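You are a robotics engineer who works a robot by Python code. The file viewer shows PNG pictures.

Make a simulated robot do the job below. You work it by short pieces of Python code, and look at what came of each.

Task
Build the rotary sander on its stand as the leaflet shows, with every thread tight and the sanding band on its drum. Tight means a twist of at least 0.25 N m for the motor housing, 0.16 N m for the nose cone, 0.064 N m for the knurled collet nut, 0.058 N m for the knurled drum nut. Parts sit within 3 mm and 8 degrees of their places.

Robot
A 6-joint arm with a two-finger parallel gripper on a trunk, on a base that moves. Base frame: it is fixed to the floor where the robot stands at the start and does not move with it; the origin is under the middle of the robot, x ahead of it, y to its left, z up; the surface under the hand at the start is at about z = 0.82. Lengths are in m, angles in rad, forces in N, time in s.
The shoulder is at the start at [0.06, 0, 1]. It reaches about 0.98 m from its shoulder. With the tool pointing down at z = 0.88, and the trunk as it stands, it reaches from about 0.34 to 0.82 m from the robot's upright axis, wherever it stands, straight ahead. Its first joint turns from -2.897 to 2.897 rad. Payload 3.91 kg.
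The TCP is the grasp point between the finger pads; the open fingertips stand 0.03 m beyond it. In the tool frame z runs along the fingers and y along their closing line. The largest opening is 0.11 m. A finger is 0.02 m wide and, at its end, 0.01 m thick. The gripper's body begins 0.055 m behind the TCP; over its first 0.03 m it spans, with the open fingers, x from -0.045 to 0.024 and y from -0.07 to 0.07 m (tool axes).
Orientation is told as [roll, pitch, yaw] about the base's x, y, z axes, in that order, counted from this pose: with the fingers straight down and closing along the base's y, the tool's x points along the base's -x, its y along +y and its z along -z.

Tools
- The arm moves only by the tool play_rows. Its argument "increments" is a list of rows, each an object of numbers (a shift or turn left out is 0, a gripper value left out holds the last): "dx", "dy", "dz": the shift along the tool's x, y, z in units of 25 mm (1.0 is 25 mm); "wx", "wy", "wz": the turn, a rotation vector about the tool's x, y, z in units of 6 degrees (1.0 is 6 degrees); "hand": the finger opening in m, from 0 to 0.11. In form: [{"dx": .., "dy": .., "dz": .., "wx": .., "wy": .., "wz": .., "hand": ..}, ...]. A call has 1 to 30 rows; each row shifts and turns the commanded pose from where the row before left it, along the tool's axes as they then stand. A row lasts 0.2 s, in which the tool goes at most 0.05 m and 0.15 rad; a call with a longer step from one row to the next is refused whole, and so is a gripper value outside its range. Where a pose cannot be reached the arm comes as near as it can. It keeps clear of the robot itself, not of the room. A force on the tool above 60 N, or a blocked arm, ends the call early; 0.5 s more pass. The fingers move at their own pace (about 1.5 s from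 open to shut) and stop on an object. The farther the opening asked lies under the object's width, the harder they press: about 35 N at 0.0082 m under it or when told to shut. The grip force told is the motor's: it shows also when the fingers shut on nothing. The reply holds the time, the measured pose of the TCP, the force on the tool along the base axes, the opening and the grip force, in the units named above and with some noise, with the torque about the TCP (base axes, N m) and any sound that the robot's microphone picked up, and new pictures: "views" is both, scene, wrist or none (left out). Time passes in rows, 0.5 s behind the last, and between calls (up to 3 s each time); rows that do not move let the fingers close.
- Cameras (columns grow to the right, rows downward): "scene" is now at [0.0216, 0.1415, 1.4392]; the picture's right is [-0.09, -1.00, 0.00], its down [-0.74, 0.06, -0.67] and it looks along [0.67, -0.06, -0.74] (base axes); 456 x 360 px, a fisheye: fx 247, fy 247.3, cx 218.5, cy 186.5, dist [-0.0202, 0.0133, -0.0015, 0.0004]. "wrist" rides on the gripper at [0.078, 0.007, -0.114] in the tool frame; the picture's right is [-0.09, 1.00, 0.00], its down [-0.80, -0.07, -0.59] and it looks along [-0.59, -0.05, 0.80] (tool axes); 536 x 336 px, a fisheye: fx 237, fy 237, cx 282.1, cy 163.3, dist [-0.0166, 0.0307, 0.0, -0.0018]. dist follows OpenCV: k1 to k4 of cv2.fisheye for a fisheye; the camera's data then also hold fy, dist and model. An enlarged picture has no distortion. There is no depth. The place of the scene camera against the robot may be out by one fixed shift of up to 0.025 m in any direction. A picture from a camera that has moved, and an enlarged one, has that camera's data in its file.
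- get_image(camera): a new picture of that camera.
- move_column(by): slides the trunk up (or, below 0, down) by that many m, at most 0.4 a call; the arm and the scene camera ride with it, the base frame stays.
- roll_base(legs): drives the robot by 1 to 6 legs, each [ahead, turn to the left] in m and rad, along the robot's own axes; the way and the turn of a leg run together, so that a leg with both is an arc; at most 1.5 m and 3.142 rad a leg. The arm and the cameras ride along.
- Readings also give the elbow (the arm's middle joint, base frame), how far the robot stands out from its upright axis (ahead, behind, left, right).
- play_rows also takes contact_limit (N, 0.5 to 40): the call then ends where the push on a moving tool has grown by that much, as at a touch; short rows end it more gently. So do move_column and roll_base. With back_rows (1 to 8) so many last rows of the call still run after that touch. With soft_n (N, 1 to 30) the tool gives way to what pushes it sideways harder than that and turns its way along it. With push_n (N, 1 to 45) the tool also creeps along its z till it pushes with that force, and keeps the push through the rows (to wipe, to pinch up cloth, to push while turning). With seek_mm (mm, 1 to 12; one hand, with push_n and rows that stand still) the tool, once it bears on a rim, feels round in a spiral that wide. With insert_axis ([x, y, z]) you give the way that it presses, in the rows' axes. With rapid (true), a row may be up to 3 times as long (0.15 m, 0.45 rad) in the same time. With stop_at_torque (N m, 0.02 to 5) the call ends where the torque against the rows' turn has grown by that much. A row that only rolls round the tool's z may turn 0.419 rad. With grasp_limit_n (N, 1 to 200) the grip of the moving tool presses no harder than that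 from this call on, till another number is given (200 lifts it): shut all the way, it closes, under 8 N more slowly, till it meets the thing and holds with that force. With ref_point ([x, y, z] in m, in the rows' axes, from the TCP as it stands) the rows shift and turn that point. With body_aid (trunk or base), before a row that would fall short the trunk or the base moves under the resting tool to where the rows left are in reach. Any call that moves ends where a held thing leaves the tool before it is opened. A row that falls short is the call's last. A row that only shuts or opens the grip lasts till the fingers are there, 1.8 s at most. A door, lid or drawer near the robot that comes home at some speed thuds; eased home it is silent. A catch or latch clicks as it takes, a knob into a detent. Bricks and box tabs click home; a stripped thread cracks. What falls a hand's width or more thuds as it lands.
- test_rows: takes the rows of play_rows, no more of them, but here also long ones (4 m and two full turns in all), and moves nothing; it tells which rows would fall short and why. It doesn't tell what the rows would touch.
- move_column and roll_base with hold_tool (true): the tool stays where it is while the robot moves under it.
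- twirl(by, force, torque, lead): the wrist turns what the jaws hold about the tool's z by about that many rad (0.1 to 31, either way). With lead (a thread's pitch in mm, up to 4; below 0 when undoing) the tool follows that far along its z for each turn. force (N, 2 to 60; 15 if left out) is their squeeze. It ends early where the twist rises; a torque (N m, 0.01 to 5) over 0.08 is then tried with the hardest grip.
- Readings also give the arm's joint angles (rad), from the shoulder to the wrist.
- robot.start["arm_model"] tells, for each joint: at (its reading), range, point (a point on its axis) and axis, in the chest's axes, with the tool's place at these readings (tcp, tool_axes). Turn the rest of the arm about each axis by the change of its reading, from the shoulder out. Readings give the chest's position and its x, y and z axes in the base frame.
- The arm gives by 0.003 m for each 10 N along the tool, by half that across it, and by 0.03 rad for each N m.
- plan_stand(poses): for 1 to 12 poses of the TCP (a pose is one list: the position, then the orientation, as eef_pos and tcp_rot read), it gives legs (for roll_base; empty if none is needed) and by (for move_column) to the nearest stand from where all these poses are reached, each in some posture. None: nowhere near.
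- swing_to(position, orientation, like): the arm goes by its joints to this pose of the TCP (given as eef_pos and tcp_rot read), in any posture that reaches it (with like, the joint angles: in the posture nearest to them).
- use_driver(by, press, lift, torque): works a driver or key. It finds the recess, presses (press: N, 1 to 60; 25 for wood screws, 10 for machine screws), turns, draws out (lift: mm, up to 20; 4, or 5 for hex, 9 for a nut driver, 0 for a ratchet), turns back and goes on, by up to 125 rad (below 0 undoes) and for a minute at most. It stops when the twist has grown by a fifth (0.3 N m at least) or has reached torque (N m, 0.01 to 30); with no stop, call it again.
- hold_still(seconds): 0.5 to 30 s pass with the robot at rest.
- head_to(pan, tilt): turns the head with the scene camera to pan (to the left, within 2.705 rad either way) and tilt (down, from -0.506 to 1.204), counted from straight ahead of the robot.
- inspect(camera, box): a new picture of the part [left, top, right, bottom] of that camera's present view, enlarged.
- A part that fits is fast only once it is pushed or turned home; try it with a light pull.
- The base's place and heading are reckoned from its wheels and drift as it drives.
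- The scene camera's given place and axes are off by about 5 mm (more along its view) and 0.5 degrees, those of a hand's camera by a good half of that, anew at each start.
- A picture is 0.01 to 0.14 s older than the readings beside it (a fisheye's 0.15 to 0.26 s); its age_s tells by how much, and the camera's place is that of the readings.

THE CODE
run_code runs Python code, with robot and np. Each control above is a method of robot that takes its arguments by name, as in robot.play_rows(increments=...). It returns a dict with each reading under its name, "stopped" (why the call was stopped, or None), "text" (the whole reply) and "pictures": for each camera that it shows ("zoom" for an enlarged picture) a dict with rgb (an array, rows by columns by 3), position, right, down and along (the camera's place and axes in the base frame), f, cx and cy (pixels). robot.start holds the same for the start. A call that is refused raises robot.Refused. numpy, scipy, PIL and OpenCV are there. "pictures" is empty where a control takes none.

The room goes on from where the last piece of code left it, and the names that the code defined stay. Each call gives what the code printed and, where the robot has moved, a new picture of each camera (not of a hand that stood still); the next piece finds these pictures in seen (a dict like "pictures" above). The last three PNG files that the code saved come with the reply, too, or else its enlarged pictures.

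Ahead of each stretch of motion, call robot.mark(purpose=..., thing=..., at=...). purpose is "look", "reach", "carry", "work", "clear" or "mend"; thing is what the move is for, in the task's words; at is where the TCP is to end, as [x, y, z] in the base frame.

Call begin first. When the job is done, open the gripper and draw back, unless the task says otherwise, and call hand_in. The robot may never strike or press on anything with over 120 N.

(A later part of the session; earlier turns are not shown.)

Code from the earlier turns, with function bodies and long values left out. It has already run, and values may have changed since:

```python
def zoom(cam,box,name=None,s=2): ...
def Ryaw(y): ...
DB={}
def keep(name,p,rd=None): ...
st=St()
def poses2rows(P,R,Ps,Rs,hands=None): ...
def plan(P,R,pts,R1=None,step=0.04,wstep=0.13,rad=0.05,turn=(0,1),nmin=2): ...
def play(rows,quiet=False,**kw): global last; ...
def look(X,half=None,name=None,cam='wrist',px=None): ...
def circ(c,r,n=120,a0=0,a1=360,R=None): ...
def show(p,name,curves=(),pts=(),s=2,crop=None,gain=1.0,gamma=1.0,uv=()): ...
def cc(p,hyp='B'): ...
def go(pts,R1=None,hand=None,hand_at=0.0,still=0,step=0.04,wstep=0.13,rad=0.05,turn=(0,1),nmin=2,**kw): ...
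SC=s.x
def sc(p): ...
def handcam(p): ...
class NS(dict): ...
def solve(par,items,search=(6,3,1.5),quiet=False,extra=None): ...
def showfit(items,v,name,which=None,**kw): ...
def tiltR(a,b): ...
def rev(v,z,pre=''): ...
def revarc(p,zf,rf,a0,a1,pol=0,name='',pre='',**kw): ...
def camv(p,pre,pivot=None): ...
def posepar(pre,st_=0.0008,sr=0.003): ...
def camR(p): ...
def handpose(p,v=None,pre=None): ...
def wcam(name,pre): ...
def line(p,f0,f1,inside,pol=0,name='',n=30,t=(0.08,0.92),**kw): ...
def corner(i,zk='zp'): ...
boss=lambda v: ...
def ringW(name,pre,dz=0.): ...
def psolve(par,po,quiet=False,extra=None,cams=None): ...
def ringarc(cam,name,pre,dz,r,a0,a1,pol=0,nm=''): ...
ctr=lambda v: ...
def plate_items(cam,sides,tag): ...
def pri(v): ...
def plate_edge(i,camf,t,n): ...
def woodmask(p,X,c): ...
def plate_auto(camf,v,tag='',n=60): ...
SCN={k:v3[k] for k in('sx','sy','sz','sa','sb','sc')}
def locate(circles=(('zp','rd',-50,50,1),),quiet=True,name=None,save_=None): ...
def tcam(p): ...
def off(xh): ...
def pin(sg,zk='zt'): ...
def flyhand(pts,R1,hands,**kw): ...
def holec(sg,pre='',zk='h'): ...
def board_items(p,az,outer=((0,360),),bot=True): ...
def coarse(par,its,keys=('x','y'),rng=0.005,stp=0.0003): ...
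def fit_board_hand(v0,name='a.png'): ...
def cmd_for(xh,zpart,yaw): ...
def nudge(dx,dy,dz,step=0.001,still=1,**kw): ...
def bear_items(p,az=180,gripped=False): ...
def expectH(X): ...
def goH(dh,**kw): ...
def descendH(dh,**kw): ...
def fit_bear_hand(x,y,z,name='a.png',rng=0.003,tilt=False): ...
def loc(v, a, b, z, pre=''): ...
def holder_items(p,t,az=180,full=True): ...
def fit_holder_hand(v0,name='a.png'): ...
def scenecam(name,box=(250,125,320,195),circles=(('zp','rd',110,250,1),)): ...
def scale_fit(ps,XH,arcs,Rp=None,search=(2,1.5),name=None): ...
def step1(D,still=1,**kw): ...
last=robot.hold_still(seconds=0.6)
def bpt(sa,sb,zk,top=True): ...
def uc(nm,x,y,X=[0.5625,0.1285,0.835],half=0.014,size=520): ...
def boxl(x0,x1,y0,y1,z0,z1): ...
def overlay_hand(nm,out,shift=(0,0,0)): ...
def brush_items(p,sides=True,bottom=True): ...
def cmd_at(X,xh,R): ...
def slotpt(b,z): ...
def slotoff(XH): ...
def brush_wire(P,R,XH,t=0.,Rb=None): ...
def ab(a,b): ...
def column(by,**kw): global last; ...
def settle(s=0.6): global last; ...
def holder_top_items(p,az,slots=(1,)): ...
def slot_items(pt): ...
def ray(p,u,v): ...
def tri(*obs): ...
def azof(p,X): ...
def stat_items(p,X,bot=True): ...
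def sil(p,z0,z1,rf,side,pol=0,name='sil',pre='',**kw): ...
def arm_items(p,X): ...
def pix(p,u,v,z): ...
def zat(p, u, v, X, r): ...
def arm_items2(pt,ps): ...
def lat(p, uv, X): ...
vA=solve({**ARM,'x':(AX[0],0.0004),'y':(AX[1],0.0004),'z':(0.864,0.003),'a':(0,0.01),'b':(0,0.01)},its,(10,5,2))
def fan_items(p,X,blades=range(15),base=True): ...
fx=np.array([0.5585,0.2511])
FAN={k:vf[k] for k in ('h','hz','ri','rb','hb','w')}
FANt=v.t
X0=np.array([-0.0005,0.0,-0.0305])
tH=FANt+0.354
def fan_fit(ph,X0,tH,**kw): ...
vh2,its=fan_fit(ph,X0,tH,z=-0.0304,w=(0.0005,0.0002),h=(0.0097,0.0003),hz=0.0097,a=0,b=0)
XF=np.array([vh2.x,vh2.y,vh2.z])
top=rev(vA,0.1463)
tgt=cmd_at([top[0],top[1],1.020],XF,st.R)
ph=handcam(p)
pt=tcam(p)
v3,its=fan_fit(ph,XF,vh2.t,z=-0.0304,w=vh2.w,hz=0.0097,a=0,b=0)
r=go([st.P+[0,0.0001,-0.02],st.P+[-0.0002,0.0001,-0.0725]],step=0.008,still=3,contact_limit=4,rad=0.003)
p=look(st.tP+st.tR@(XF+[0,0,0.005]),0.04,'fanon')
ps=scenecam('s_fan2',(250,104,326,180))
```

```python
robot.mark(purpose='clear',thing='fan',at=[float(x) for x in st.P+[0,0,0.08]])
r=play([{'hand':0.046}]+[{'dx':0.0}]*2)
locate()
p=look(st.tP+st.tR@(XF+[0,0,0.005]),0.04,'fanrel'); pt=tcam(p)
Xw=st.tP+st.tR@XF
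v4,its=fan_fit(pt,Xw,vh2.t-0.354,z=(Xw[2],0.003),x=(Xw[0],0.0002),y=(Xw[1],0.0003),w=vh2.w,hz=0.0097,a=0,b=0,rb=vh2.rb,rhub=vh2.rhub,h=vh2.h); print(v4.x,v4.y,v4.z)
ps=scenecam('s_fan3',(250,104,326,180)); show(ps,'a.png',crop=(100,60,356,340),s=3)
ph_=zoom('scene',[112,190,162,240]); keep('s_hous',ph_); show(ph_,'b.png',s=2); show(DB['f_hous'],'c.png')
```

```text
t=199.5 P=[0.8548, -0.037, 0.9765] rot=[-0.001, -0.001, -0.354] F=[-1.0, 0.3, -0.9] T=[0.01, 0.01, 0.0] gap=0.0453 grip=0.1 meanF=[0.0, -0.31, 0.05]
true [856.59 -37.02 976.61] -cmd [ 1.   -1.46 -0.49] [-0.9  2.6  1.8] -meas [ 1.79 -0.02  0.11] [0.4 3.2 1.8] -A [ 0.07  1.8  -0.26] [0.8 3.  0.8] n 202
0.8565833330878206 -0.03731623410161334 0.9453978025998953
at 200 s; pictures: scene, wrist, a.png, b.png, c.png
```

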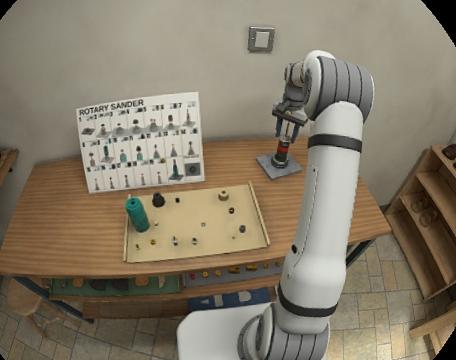

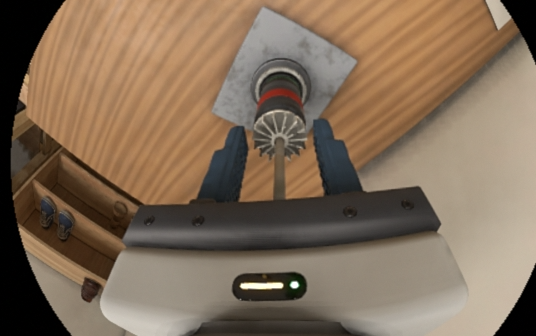

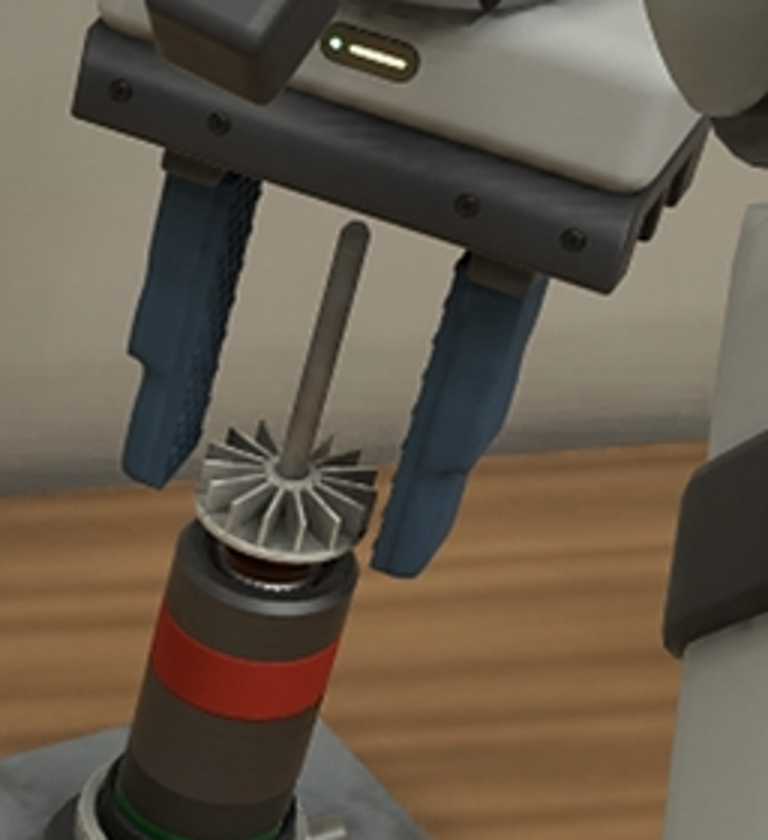

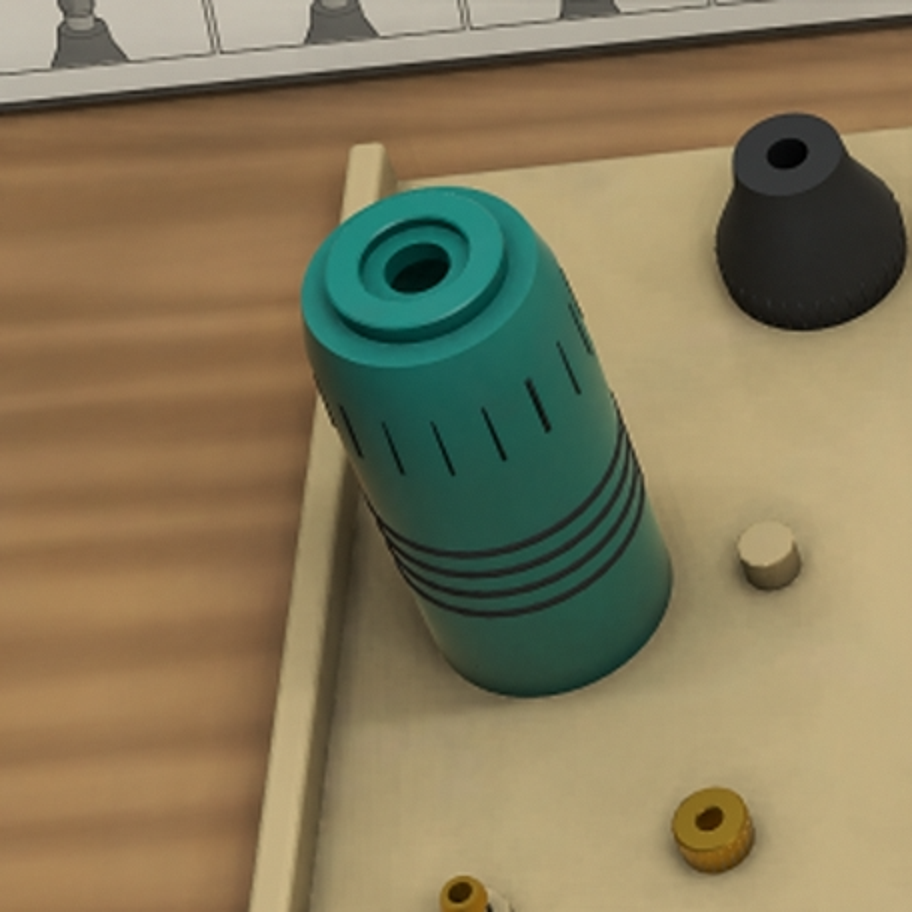

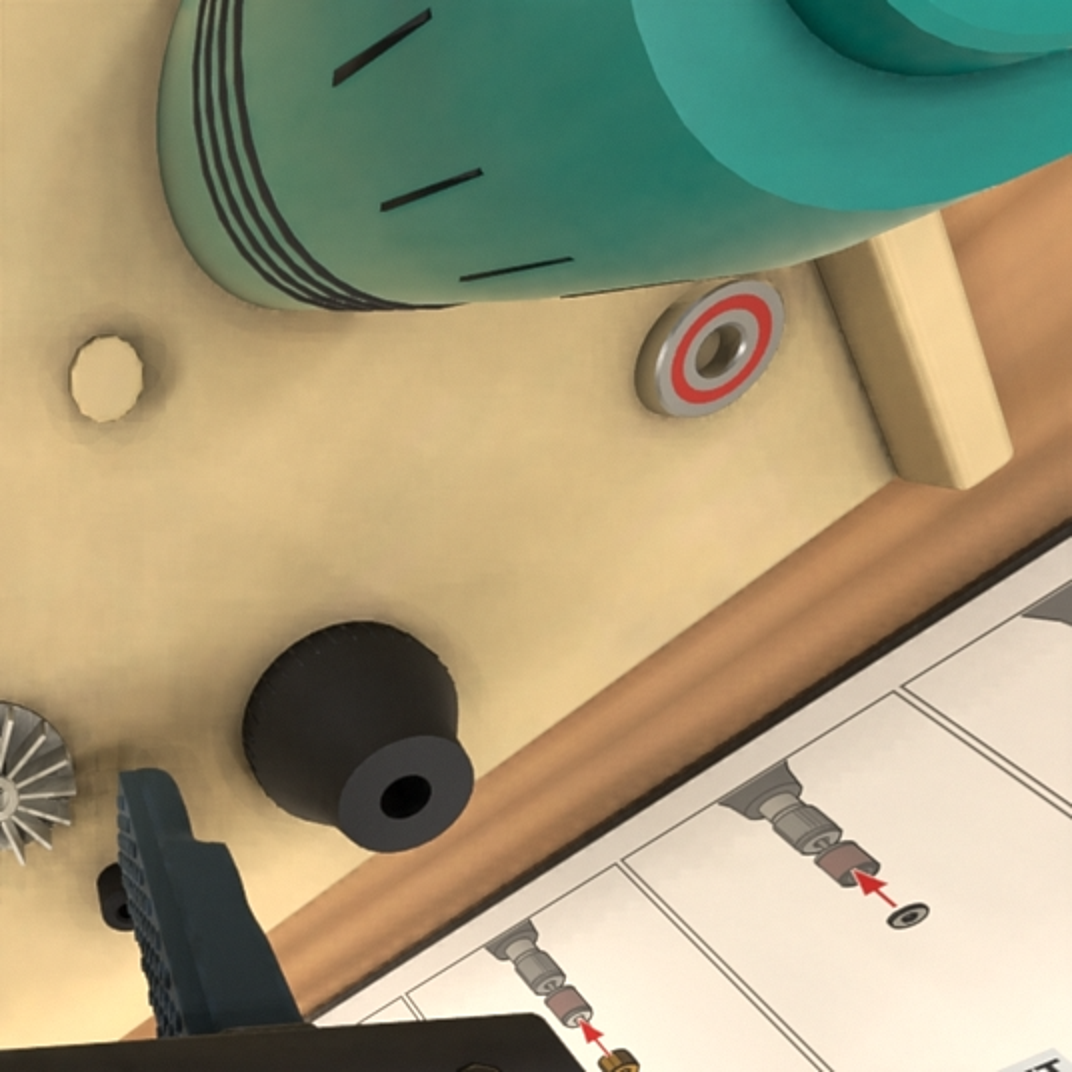

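```python
print(SC,[round(float(x),4) for x in SCN.values()])
def scn(p): return camv(sc(p),'s')(NS(SCN))
pf=cc(DB['f_hous'])
for nm,f in (('sc',sc),('scn',scn)):
    q=f(DB['s_hous'])
    print(nm,'peg',tri((q,767/2,540/2),(pf,106/2,378/2)),'nose',tri((q,787/2,153/2),(pf,405/2,796/2)))
q=scn(DB['s_hous'])
k=dict(gamma=0.8,minG=0.4)
# bottom edge from both views
Xh=np.array([0.484,0.345])
a1=azof(q,Xh); a2=azof(pf,Xh); print(a1,a2)
B1=np.array([pix(q,u,v,0.828) for u,v in ((470,677),(530,695),(600,680),(650,640),(672,580))])
B2=np.array([pix(pf,u,v,0.828) for u,v in ((170,20),(157,120),(175,220),(230,292))])
def cfit(B):
    A=np.c_[2*B[:,:2],np.ones(len(B))]; s=np.linalg.lstsq(A,(B[:,:2]**2).sum(1),rcond=None)[0]; return s[:2],np.sqrt(s[2]+s[:2]@s[:2])
print(cfit(B1),cfit(B2))
c=cfit(B1)[0]; print(lat(q,(415/2,259/2),c), lat(q,(421/2,277/2),c))
```

```text
[ 0.0086 -0.0158 -0.0025 -0.0033  0.0061 -0.0046] [-0.0037, 0.012, -0.0011, -0.0141, -0.0035, -0.0095]
sc peg (array([0.499 , 0.3006, 0.8371]), [array([-1.8,  0.6]), array([-1.3,  2.7])]) nose (array([0.5806, 0.3263, 0.8615]), [array([ 0.1, -0.1]), array([-0., -0.])])
scn peg (array([0.4994, 0.3006, 0.8344]), [array([-2.4,  0.7]), array([-1.7,  3.3])]) nose (array([0.5861, 0.3288, 0.8527]), [array([ 0.6, -1.2]), array([-0.3, -1.4])])
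-136.7319176853059 -88.35546934515648
(array([0.4798, 0.3389]), np.float64(0.023411638996158553)) (array([0.4808, 0.3453]), np.float64(0.026295334007515537))
[ -0.4492   0.4792 941.8727] [ -0.5995   0.6388 936.6618]
at 200 s; pictures: none, as the robot has not moved
```

```python
q=sc(DB['s_hous'])
B1=np.array([pix(q,u,v,0.828) for u,v in ((470,677),(530,695),(600,680),(650,640),(672,580))]); c=cfit(B1)[0]; print(cfit(B1)); H0=lat(q,(415/2,259/2),c)[2]/1000-0.828
a=azof(q,c); k=dict(gamma=0.8,minG=0.4); kt=dict(ch=[-1,0.5,0.5],minG=0.5)
its=[revarc(q,0.0,'ro',a-60,a+60,0,'bot',**kt),sil(q,0.005,0.04,'ro',1,0,**kt),sil(q,0.005,0.04,'ro',-1,0,**kt),revarc(q,'h','rb',a-70,a+70,0,'boss',**k),revarc(q,'h','rp',0,360,0,'pocket',n=40,**k),revarc(q,'hs','rs',a-70,a+70,0,'shoulder',**k)]
vH=solve(dict(x=(c[0],0.003),y=(c[1],0.003),z=0.828,ro=(0.0243,0.001),h=(H0,0.003),rb=(0.016,0.001),rp=(0.01,0.001),hs=(H0-0.006,0.003),rs=(0.021,0.001)),its,(6,4,2))
showfit(its,vH,'a.png')
for z in (0.05,0.06,0.07,0.08,0.085,0.09,0.095,0.1,0.105):
    it=[sil(q,z-0.002,z+0.002,'r',s,0,n=6,**kt) for s in(-1,1)]
    w=solve({**vH,'r':(0.024 if z<0.09 else 0.0225,0.002)},it,(6,3),quiet=True); print(z,round(w.r*1000,2))
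```

```text
(array([0.4807, 0.3406]), np.float64(0.02351285663048664))
x=481.39(0.09)  y=340.93(0.10)  ro=23.65(0.08)  h=113.30(0.16)  rb=15.99(0.06)  rp=9.93(0.05)  hs=108.74(0.22)  rs=21.19(0.11)
   bot 27/46 m-0.18 s0.76; sil 28/30 m0.38 s0.53; sil 0/30 m-3.97 s0.00; boss 54/54 m-0.05 s0.30; pocket 33/40 m0.04 s0.41; shoulder 54/54 m0.01 s0.15
0.05 24.0
0.06 23.84
0.07 24.07
0.08 23.94
0.085 24.01
0.09 23.79
0.095 23.66
0.1 23.37
0.105 21.14
at 200 s; pictures: a.png
```

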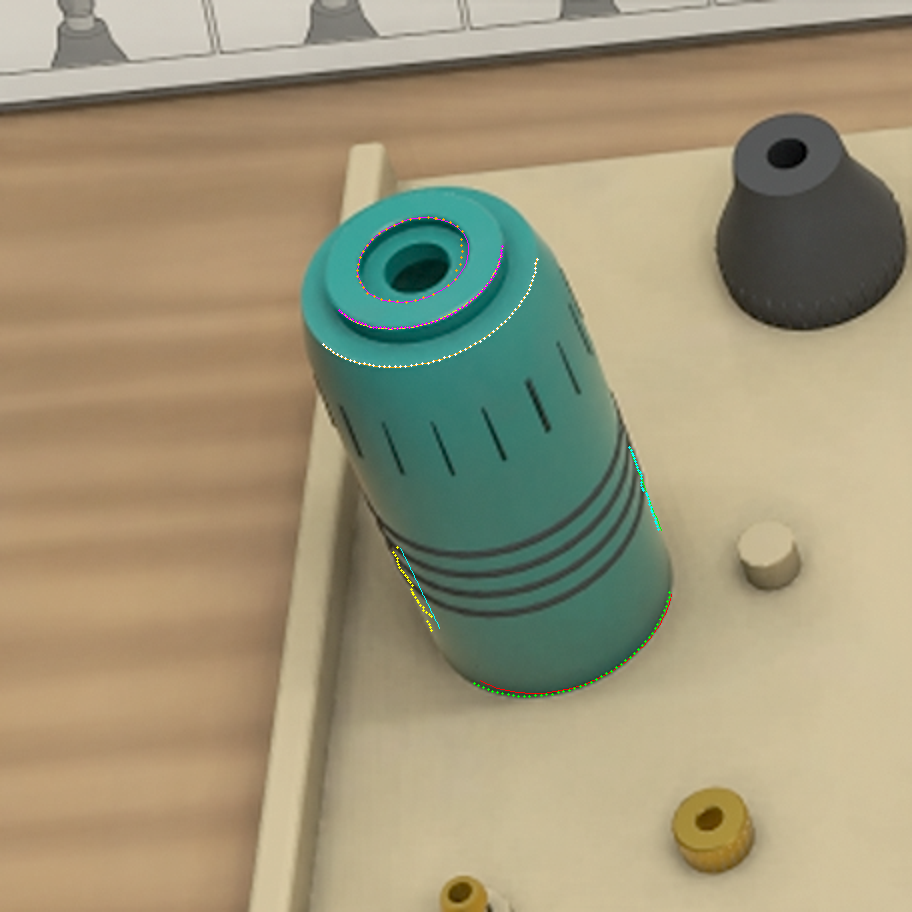

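```python
hx=np.array([0.4815,0.3425])
OFFS=np.array([0.0005,-0.0015,0.0003])
R6=Ryaw(0.6)
hov=np.r_[hx,0.972]-OFFS
robot.mark(purpose='reach',thing='motor housing',at=[float(hx[0]),float(hx[1]),0.9335])
flyhand([st.P+[0,0,0.095],hov+[0.015,-0.015,0.06],hov],R6,[(0.2,0.066)],turn=(0.15,0.85),still=4,rad=0.035,step=0.045)
p=look([hx[0],hx[1],0.90],0.06,'houshov'); pw=cc(p)
show(pw,'a.png',curves=[circ([*hx,0.828+vH.h],0.016),circ([*hx,0.828+vH.hs],0.0212),circ([*hx,0.828],0.0242)])
print(last['joint angles'])
```

```text
t=204.0 P=[0.4813, 0.3402, 0.9691] rot=[-0.005, 0.002, 0.603] F=[-0.2, -0.5, 0.0] T=[0.01, 0.02, -0.04] gap=0.0658 grip=0.2 meanF=[0.09, 0.08, -0.12]
  rows 22 meas-cmd [ 0.3 -3.8 -2.6]
[-0.7, 0.339, 0.0, 1.871, -0.003, 0.935, 0.44]
at 204 s; pictures: scene, wrist, a.png
```

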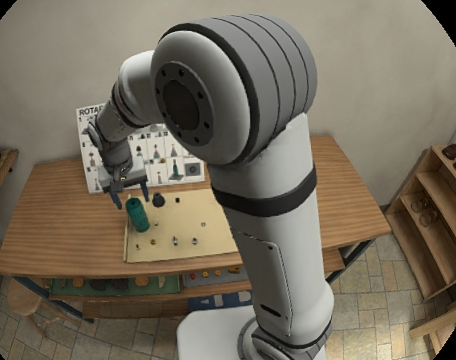

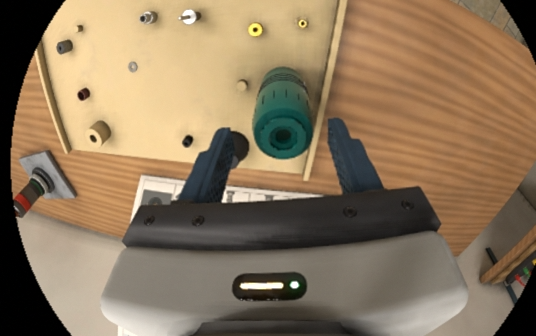

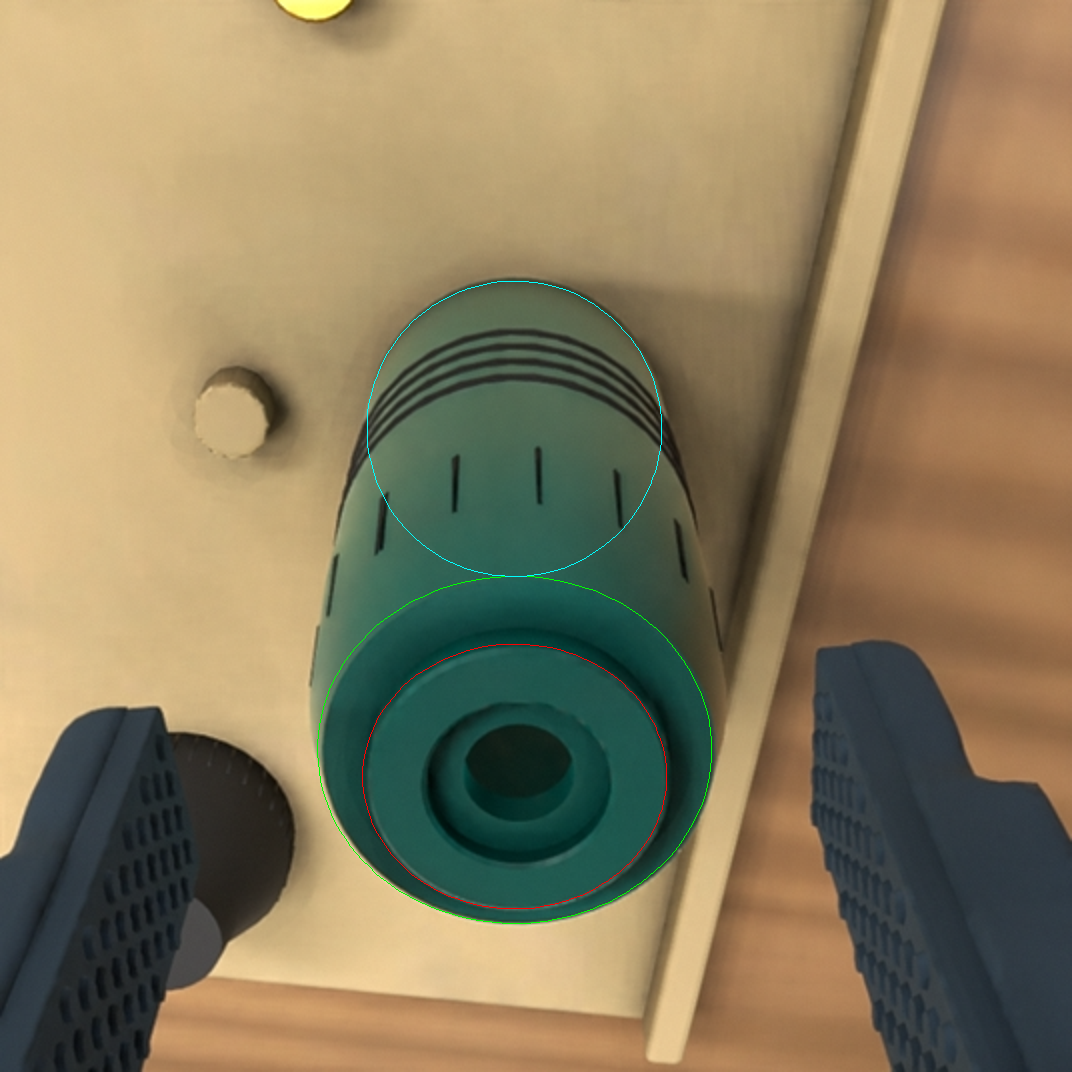

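```python
for nm,X,h in (('h_dnut',[0.440,0.285,0.835],0.02),('h_collet',[0.410,0.323,0.835],0.02),('h_mand',[0.452,0.222,0.85],0.025),('h_spin',[0.471,0.172,0.84],0.02),('h_drum',[0.598,0.267,0.834],0.02)): look(X,h,nm)
def hous_items(p,X,bot=True):
    a=azof(p,X); k=dict(gamma=0.7,minG=0.3); kt=dict(ch=[-1,0.5,0.5],minG=0.4)
    its=[revarc(p,'h','rb',a-75,a+75,-1,'boss',**k),revarc(p,'h','rp',a+95,a+265,1,'pocket',n=40,**k),revarc(p,'hs','rs',a+125,a+235,-1,'shoulder',**kt),
         revarc(p,'g0','ro',a-60,a+60,-1,'g0',**k),revarc(p,'g1','ro',a-60,a+60,1,'g1',**k)]
    if bot: its.append(revarc(p,0.0,'ro',a-55,a+55,0,'bot',**k))
    return its
g0=zat(pw,516,329,hx,0.0242)-0.828; g1=zat(pw,516,381,hx,0.0242)-0.828; print(g0,g1)
its=hous_items(pw,hx)
for it in its[3:5]: it['pol']=0
vH=solve(dict(x=(hx[0],0.003),y=(hx[1],0.003),z=0.828,ro=(0.0243,0.001),h=(vH.h,0.002),rb=(0.016,0.001),rp=(0.01,0.001),hs=(vH.hs,0.002),rs=(0.0212,0.001),g0=(g0,0.002),g1=(g1,0.002)),its,(4,2,1.2))
showfit(its,vH,'a.png'); print(expectH([vH.x,vH.y,0.828])*1000)
```

```text
0.028225552060837877 0.053093774746924116
x=481.17(0.10)  y=342.72(0.06)  ro=24.60(0.10)  h=113.95(0.22)  rb=15.95(0.05)  rp=9.61(0.05)  hs=109.01(0.38)  rs=20.97(0.21)  g0=29.86(0.21)  g1=54.71(0.17)
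   boss 55/58 m0.02 s0.34; pocket 40/40 m0.04 s0.20; shoulder 42/42 m-0.01 s0.16; g0 41/46 m0.02 s0.42; g1 46/46 m-0.02 s0.30; bot 42/42 m-0.02 s0.43
[   1.607     2.8526 -141.0846]
at 204 s; pictures: a.png
```

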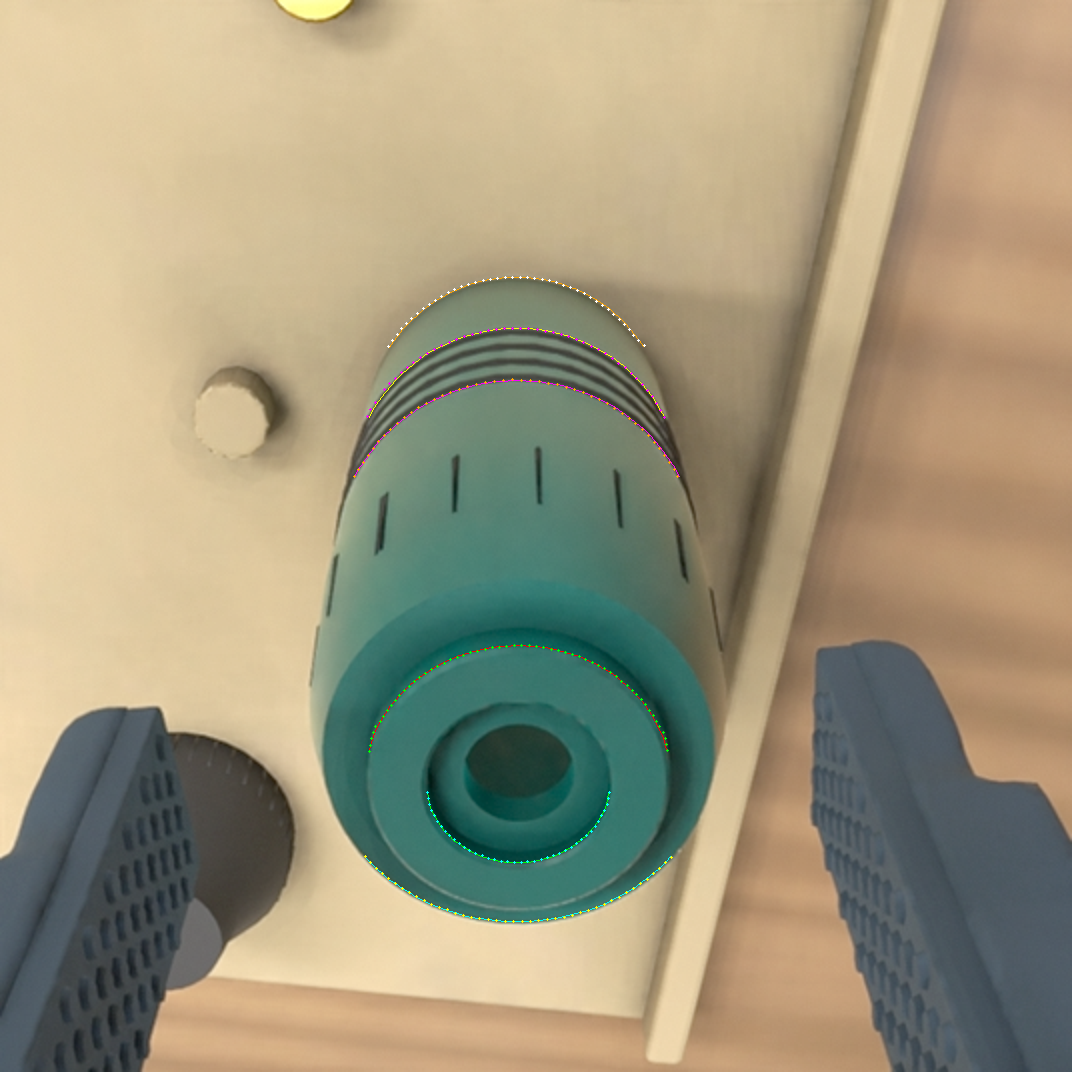

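```python
HOU={k:vH[k] for k in ('ro','h','rb','rp','hs','rs','g0','g1')}
descendH([0.0012,0.0022,-0.0365],step=0.012,hand=0.058,hand_at=0.6,still=3)
def hous_fit(ph,X0,quiet=False,bot=True,**kw):
    its=hous_items(ph,X0,bot)
    for it in its[3:5]: it['pol']=0
    par={**HOU,'x':(X0[0],0.003),'y':(X0[1],0.003),'z':(X0[2],0.003),'a':(0,0.02),'b':(0,0.02),**kw}
    return solve(coarse(par,its,rng=0.003),its,(4,2,1.2),quiet=quiet),its
p=look([vH.x,vH.y,0.90],0.06,'houslow'); ph=handcam(p)
X0=expectH([vH.x,vH.y,0.828]); print(X0*1000)
v,its=hous_fit(ph,X0); showfit(its,v,'a.png')
```

```text
t=206.6 P=[0.4826, 0.3429, 0.9339] rot=[-0.001, 0.0, 0.602] F=[-0.2, -0.2, -0.1] T=[0.0, -0.01, -0.01] gap=0.0598 grip=0.0 meanF=[-0.19, -0.09, 0.14]
  rows 9 meas-cmd mm [ 1.85 -3.59 -1.3 ] mrad [-0.8 -0.6  2. ]
[  -1.2778    0.7652 -105.8993]
x=-0.40(0.03)  y=-0.26(0.04)  z=-106.04(0.06)  a=-1.26(0.44)  b=-1.21(0.38)
   boss 58/58 m0.03 s0.28; pocket 40/40 m-0.01 s0.17; shoulder 42/42 m0.04 s0.22; g0 46/46 m0.01 s0.36; g1 46/46 m-0.01 s0.19; bot 42/42 m0.02 s0.17
at 207 s; pictures: scene, wrist, a.png
```

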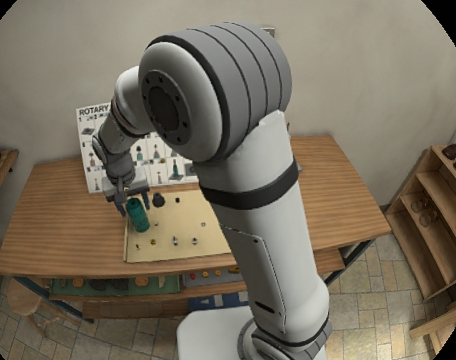

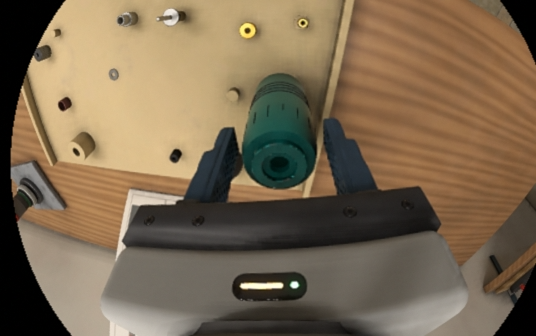

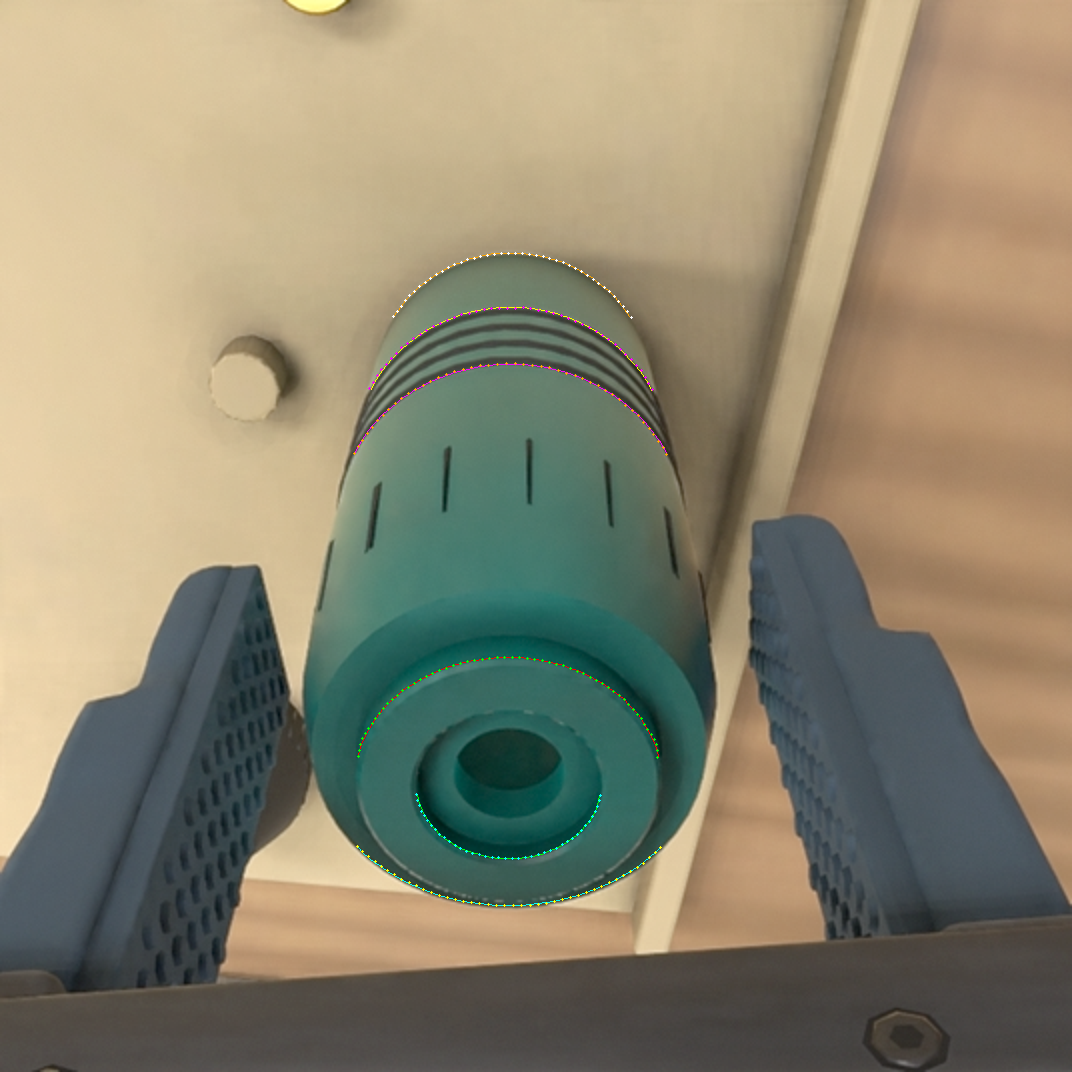

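```python
r=play([{'hand':0.038}]+[{'dx':0.0}]*3,grasp_limit_n=30)
p=look([vH.x,vH.y,0.90],0.06,'houshold'); ph=handcam(p)
v,its=hous_fit(ph,[v.x,v.y,v.z]); XH=np.array([v.x,v.y,v.z]); vHH=v
OFFS=np.array([0.002,-0.002,0.0005])
tgt=cmd_at([0.8562,-0.0369,1.021],XH,st.R); print(tgt)
path=[st.P+[0,0,0.10],tgt+[-0.09,0.09,0.008],tgt]
Ps,Rs,u=plan(st.P,st.R,np.array(path),None,0.045,0.13,0.06)
print(robot.test_rows(increments=poses2rows(st.P,st.R,Ps,Rs,[None]*len(Ps)))['text'][:500]); print(np.round(Ps,3))
```

```text
t=208.4 P=[0.4811, 0.3429, 0.9343] rot=[-0.001, 0.002, 0.602] F=[0.2, 0.0, 1.7] T=[0.0, -0.01, 0.0] gap=0.0457 grip=27.8 meanF=[-0.12, -0.07, 0.13]
x=-0.64(0.03)  y=-0.18(0.04)  z=-106.45(0.06)  a=-1.75(0.44)  b=-1.43(0.39)
   boss 52/58 m0.01 s0.32; pocket 40/40 m-0.05 s0.15; shoulder 42/42 m0.00 s0.23; g0 46/46 m-0.01 s0.35; g1 46/46 m-0.03 s0.19; bot 42/42 m-0.01 s0.14
[ 0.8546 -0.0344  1.127 ]
every row is in reach
[[ 0.481  0.346  0.943]
 [ 0.481  0.346  0.965]
 [ 0.482  0.345  1.003]
 [ 0.501  0.326  1.037]
 [ 0.53   0.296  1.053]
 [ 0.561  0.265  1.063]
 [ 0.591  0.233  1.074]
 [ 0.622  0.202  1.085]
 [ 0.652  0.171  1.095]
 [ 0.683  0.14   1.106]
 [ 0.713  0.108  1.117]
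 [ 0.744  0.077  1.127]
 [ 0.775  0.045  1.131]
 [ 0.807  0.013  1.131]
 [ 0.833 -0.013  1.129]
 [ 0.849 -0.029  1.127]
 [ 0.855 -0.034  1.127]]
at 208 s; pictures: scene, wrist, 604_zoom.png
```

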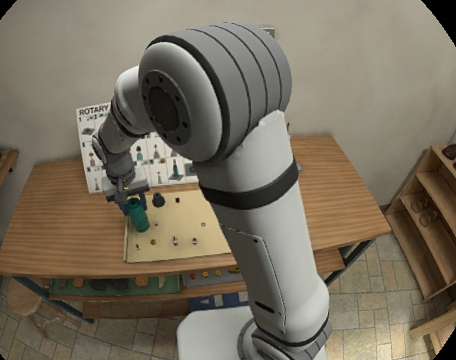

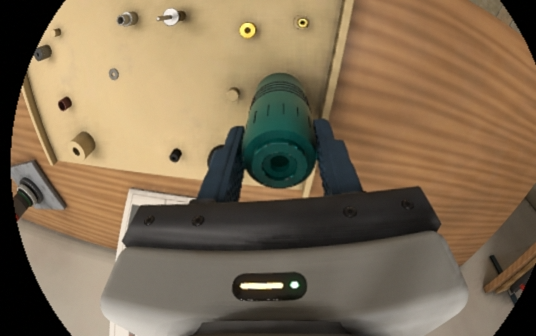

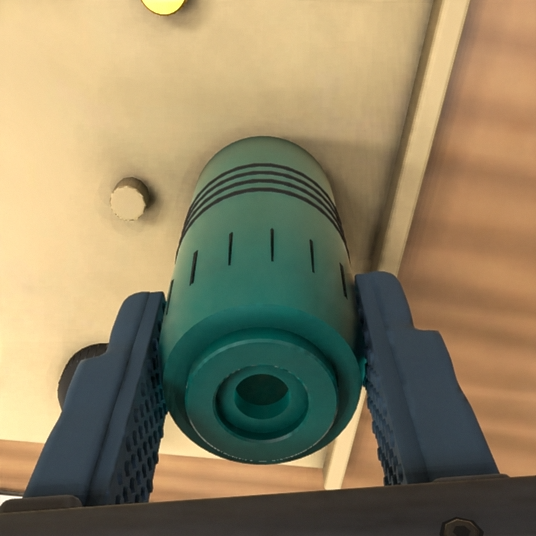

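```python
robot.mark(purpose='carry',thing='motor housing',at=[float(x) for x in tgt-[0,0,0.156]])
go(path,still=4,rad=0.06,step=0.045)
locate()
p=look(st.tP+st.tR@(XH+[0,0,0.04]),0.07,'houshov2'); ph=handcam(p)
v,its=hous_fit(ph,XH); XH=np.array([v.x,v.y,v.z]); vHH=v; off(XH); print('axis',(st.tR@tiltR(v.a,v.b))[:,2])
showfit(its,v,'a.png')
ps=scenecam('s_h1',(240,80,340,180)); show(ps,'b.png',s=2)
```

```text
t=212.7 P=[0.8562, -0.0364, 1.1245] rot=[-0.001, 0.002, 0.602] F=[0.9, -0.1, -0.6] T=[0.02, 0.0, 0.05] gap=0.0457 grip=27.7 meanF=[0.05, -0.06, -0.67]
  rows 21 meas-cmd mm [ 1.57 -2.01 -2.45] mrad [-2.   1.1  2. ]
true [ 857.3   -35.06 1124.04] -cmd [ 2.67 -0.67 -2.91] [0.3 3.  3.8] -meas [ 1.1   1.34 -0.46] [2.2 2.  1.8] -A [1.52 1.32 0.83] [2.4 1.4 2.2] n 230
x=-0.63(0.03)  y=-0.19(0.05)  z=-106.26(0.06)  a=-1.90(0.46)  b=-1.90(0.40)
   boss 56/58 m0.07 s0.27; pocket 40/40 m0.14 s0.21; shoulder 42/42 m-0.06 s0.10; g0 46/46 m-0.06 s0.34; g1 46/46 m-0.02 s0.21; bot 42/42 m0.11 s0.25
  part - axis: 0.76 0.83  z 1017.78
axis [0.0004 0.0002 1.    ]
at 213 s; pictures: scene, wrist, a.png, b.png
```

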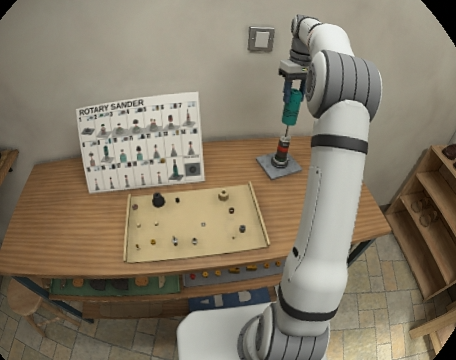

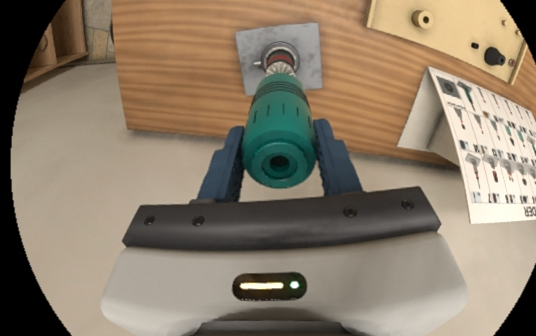

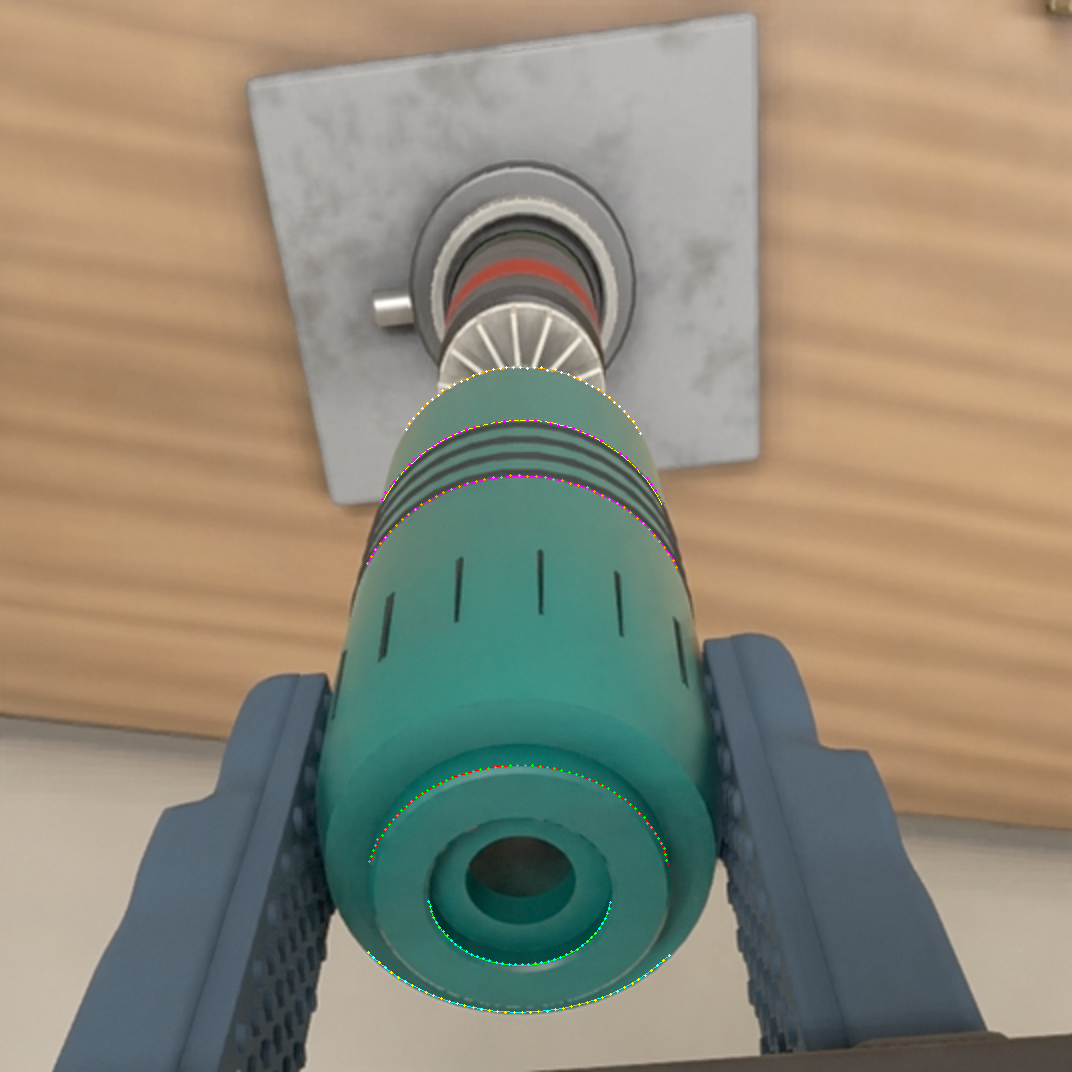

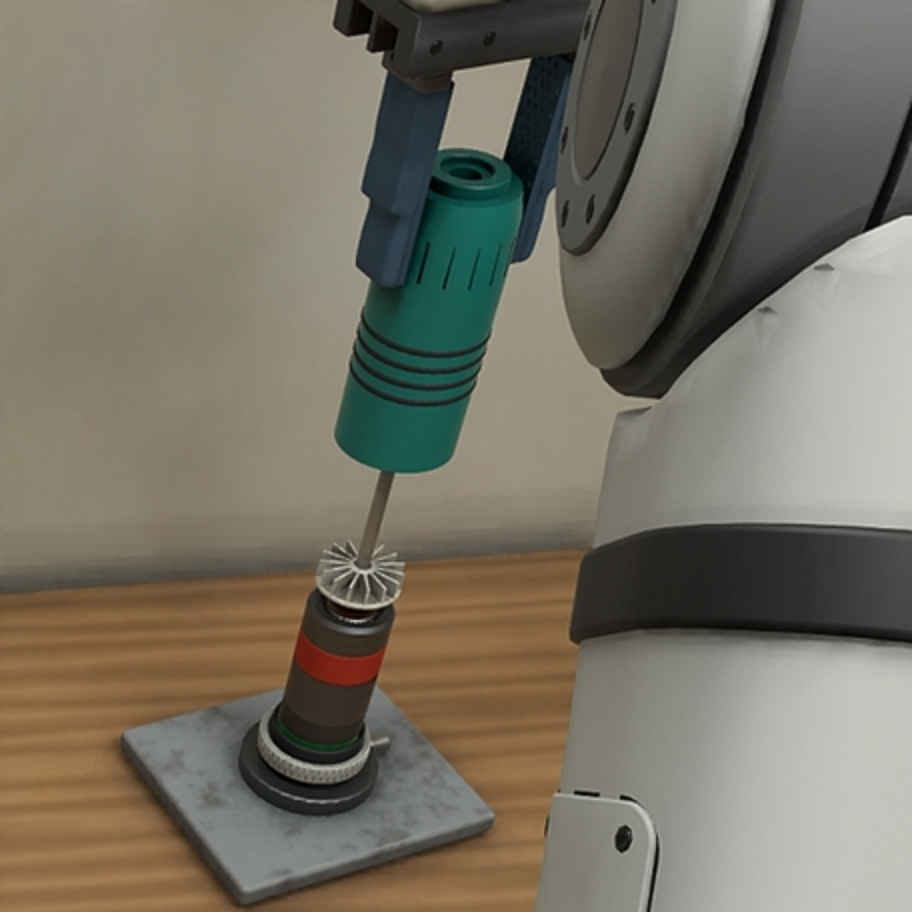

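```python
r=go([st.P+[0.0001,-0.0003,-0.05],st.P+[0.0001,-0.0003,-0.149]],step=0.02,still=4,contact_limit=4,rad=0.003)
if r['stopped']: settle(0.6)
locate()
p=look(st.tP+st.tR@(XH+[0,0,0.04]),0.07,'houslow2'); ph=handcam(p)
v,its=hous_fit(ph,XH); XH=np.array([v.x,v.y,v.z]); off(XH); print('axis',(st.tR@tiltR(v.a,v.b))[:,2])
showfit(its,v,'a.png')
ps=scenecam('s_h2',(250,104,326,180)); show(ps,'b.png',s=2)
```

```text
t=219.7 P=[0.8561, -0.0376, 0.9784] rot=[-0.001, 0.002, 0.602] F=[-0.7, -0.2, -1.1] T=[-0.01, 0.02, 0.01] gap=0.0457 grip=28.1 meanF=[-0.3, -0.2, -0.99]
  rows 15 meas-cmd mm [ 1.37 -2.91  0.45] mrad [-2.   1.1  2. ]
true [856.62 -36.04 977.65] -cmd [ 1.89 -1.35 -0.3 ] [0.4 2.7 4.2] -meas [ 0.52  1.56 -0.75] [2.4 1.6 2.2] -A [-0.02  0.92  0.25] [1.4 0.2 1.3] n 212
x=-0.78(0.03)  y=-0.20(0.05)  z=-106.21(0.06)  a=-2.00(0.54)  b=-0.44(0.41)
   boss 57/58 m0.01 s0.17; pocket 32/40 m0.04 s0.15; shoulder 37/42 m-0.03 s0.15; g0 46/46 m-0.02 s0.32; g1 46/46 m0.02 s0.21; bot 39/42 m0.04 s0.39
  part - axis: -0.00 -0.21  z 871.44
axis [0.0012 0.001  1.    ]
at 220 s; pictures: scene, wrist, a.png, b.png
```

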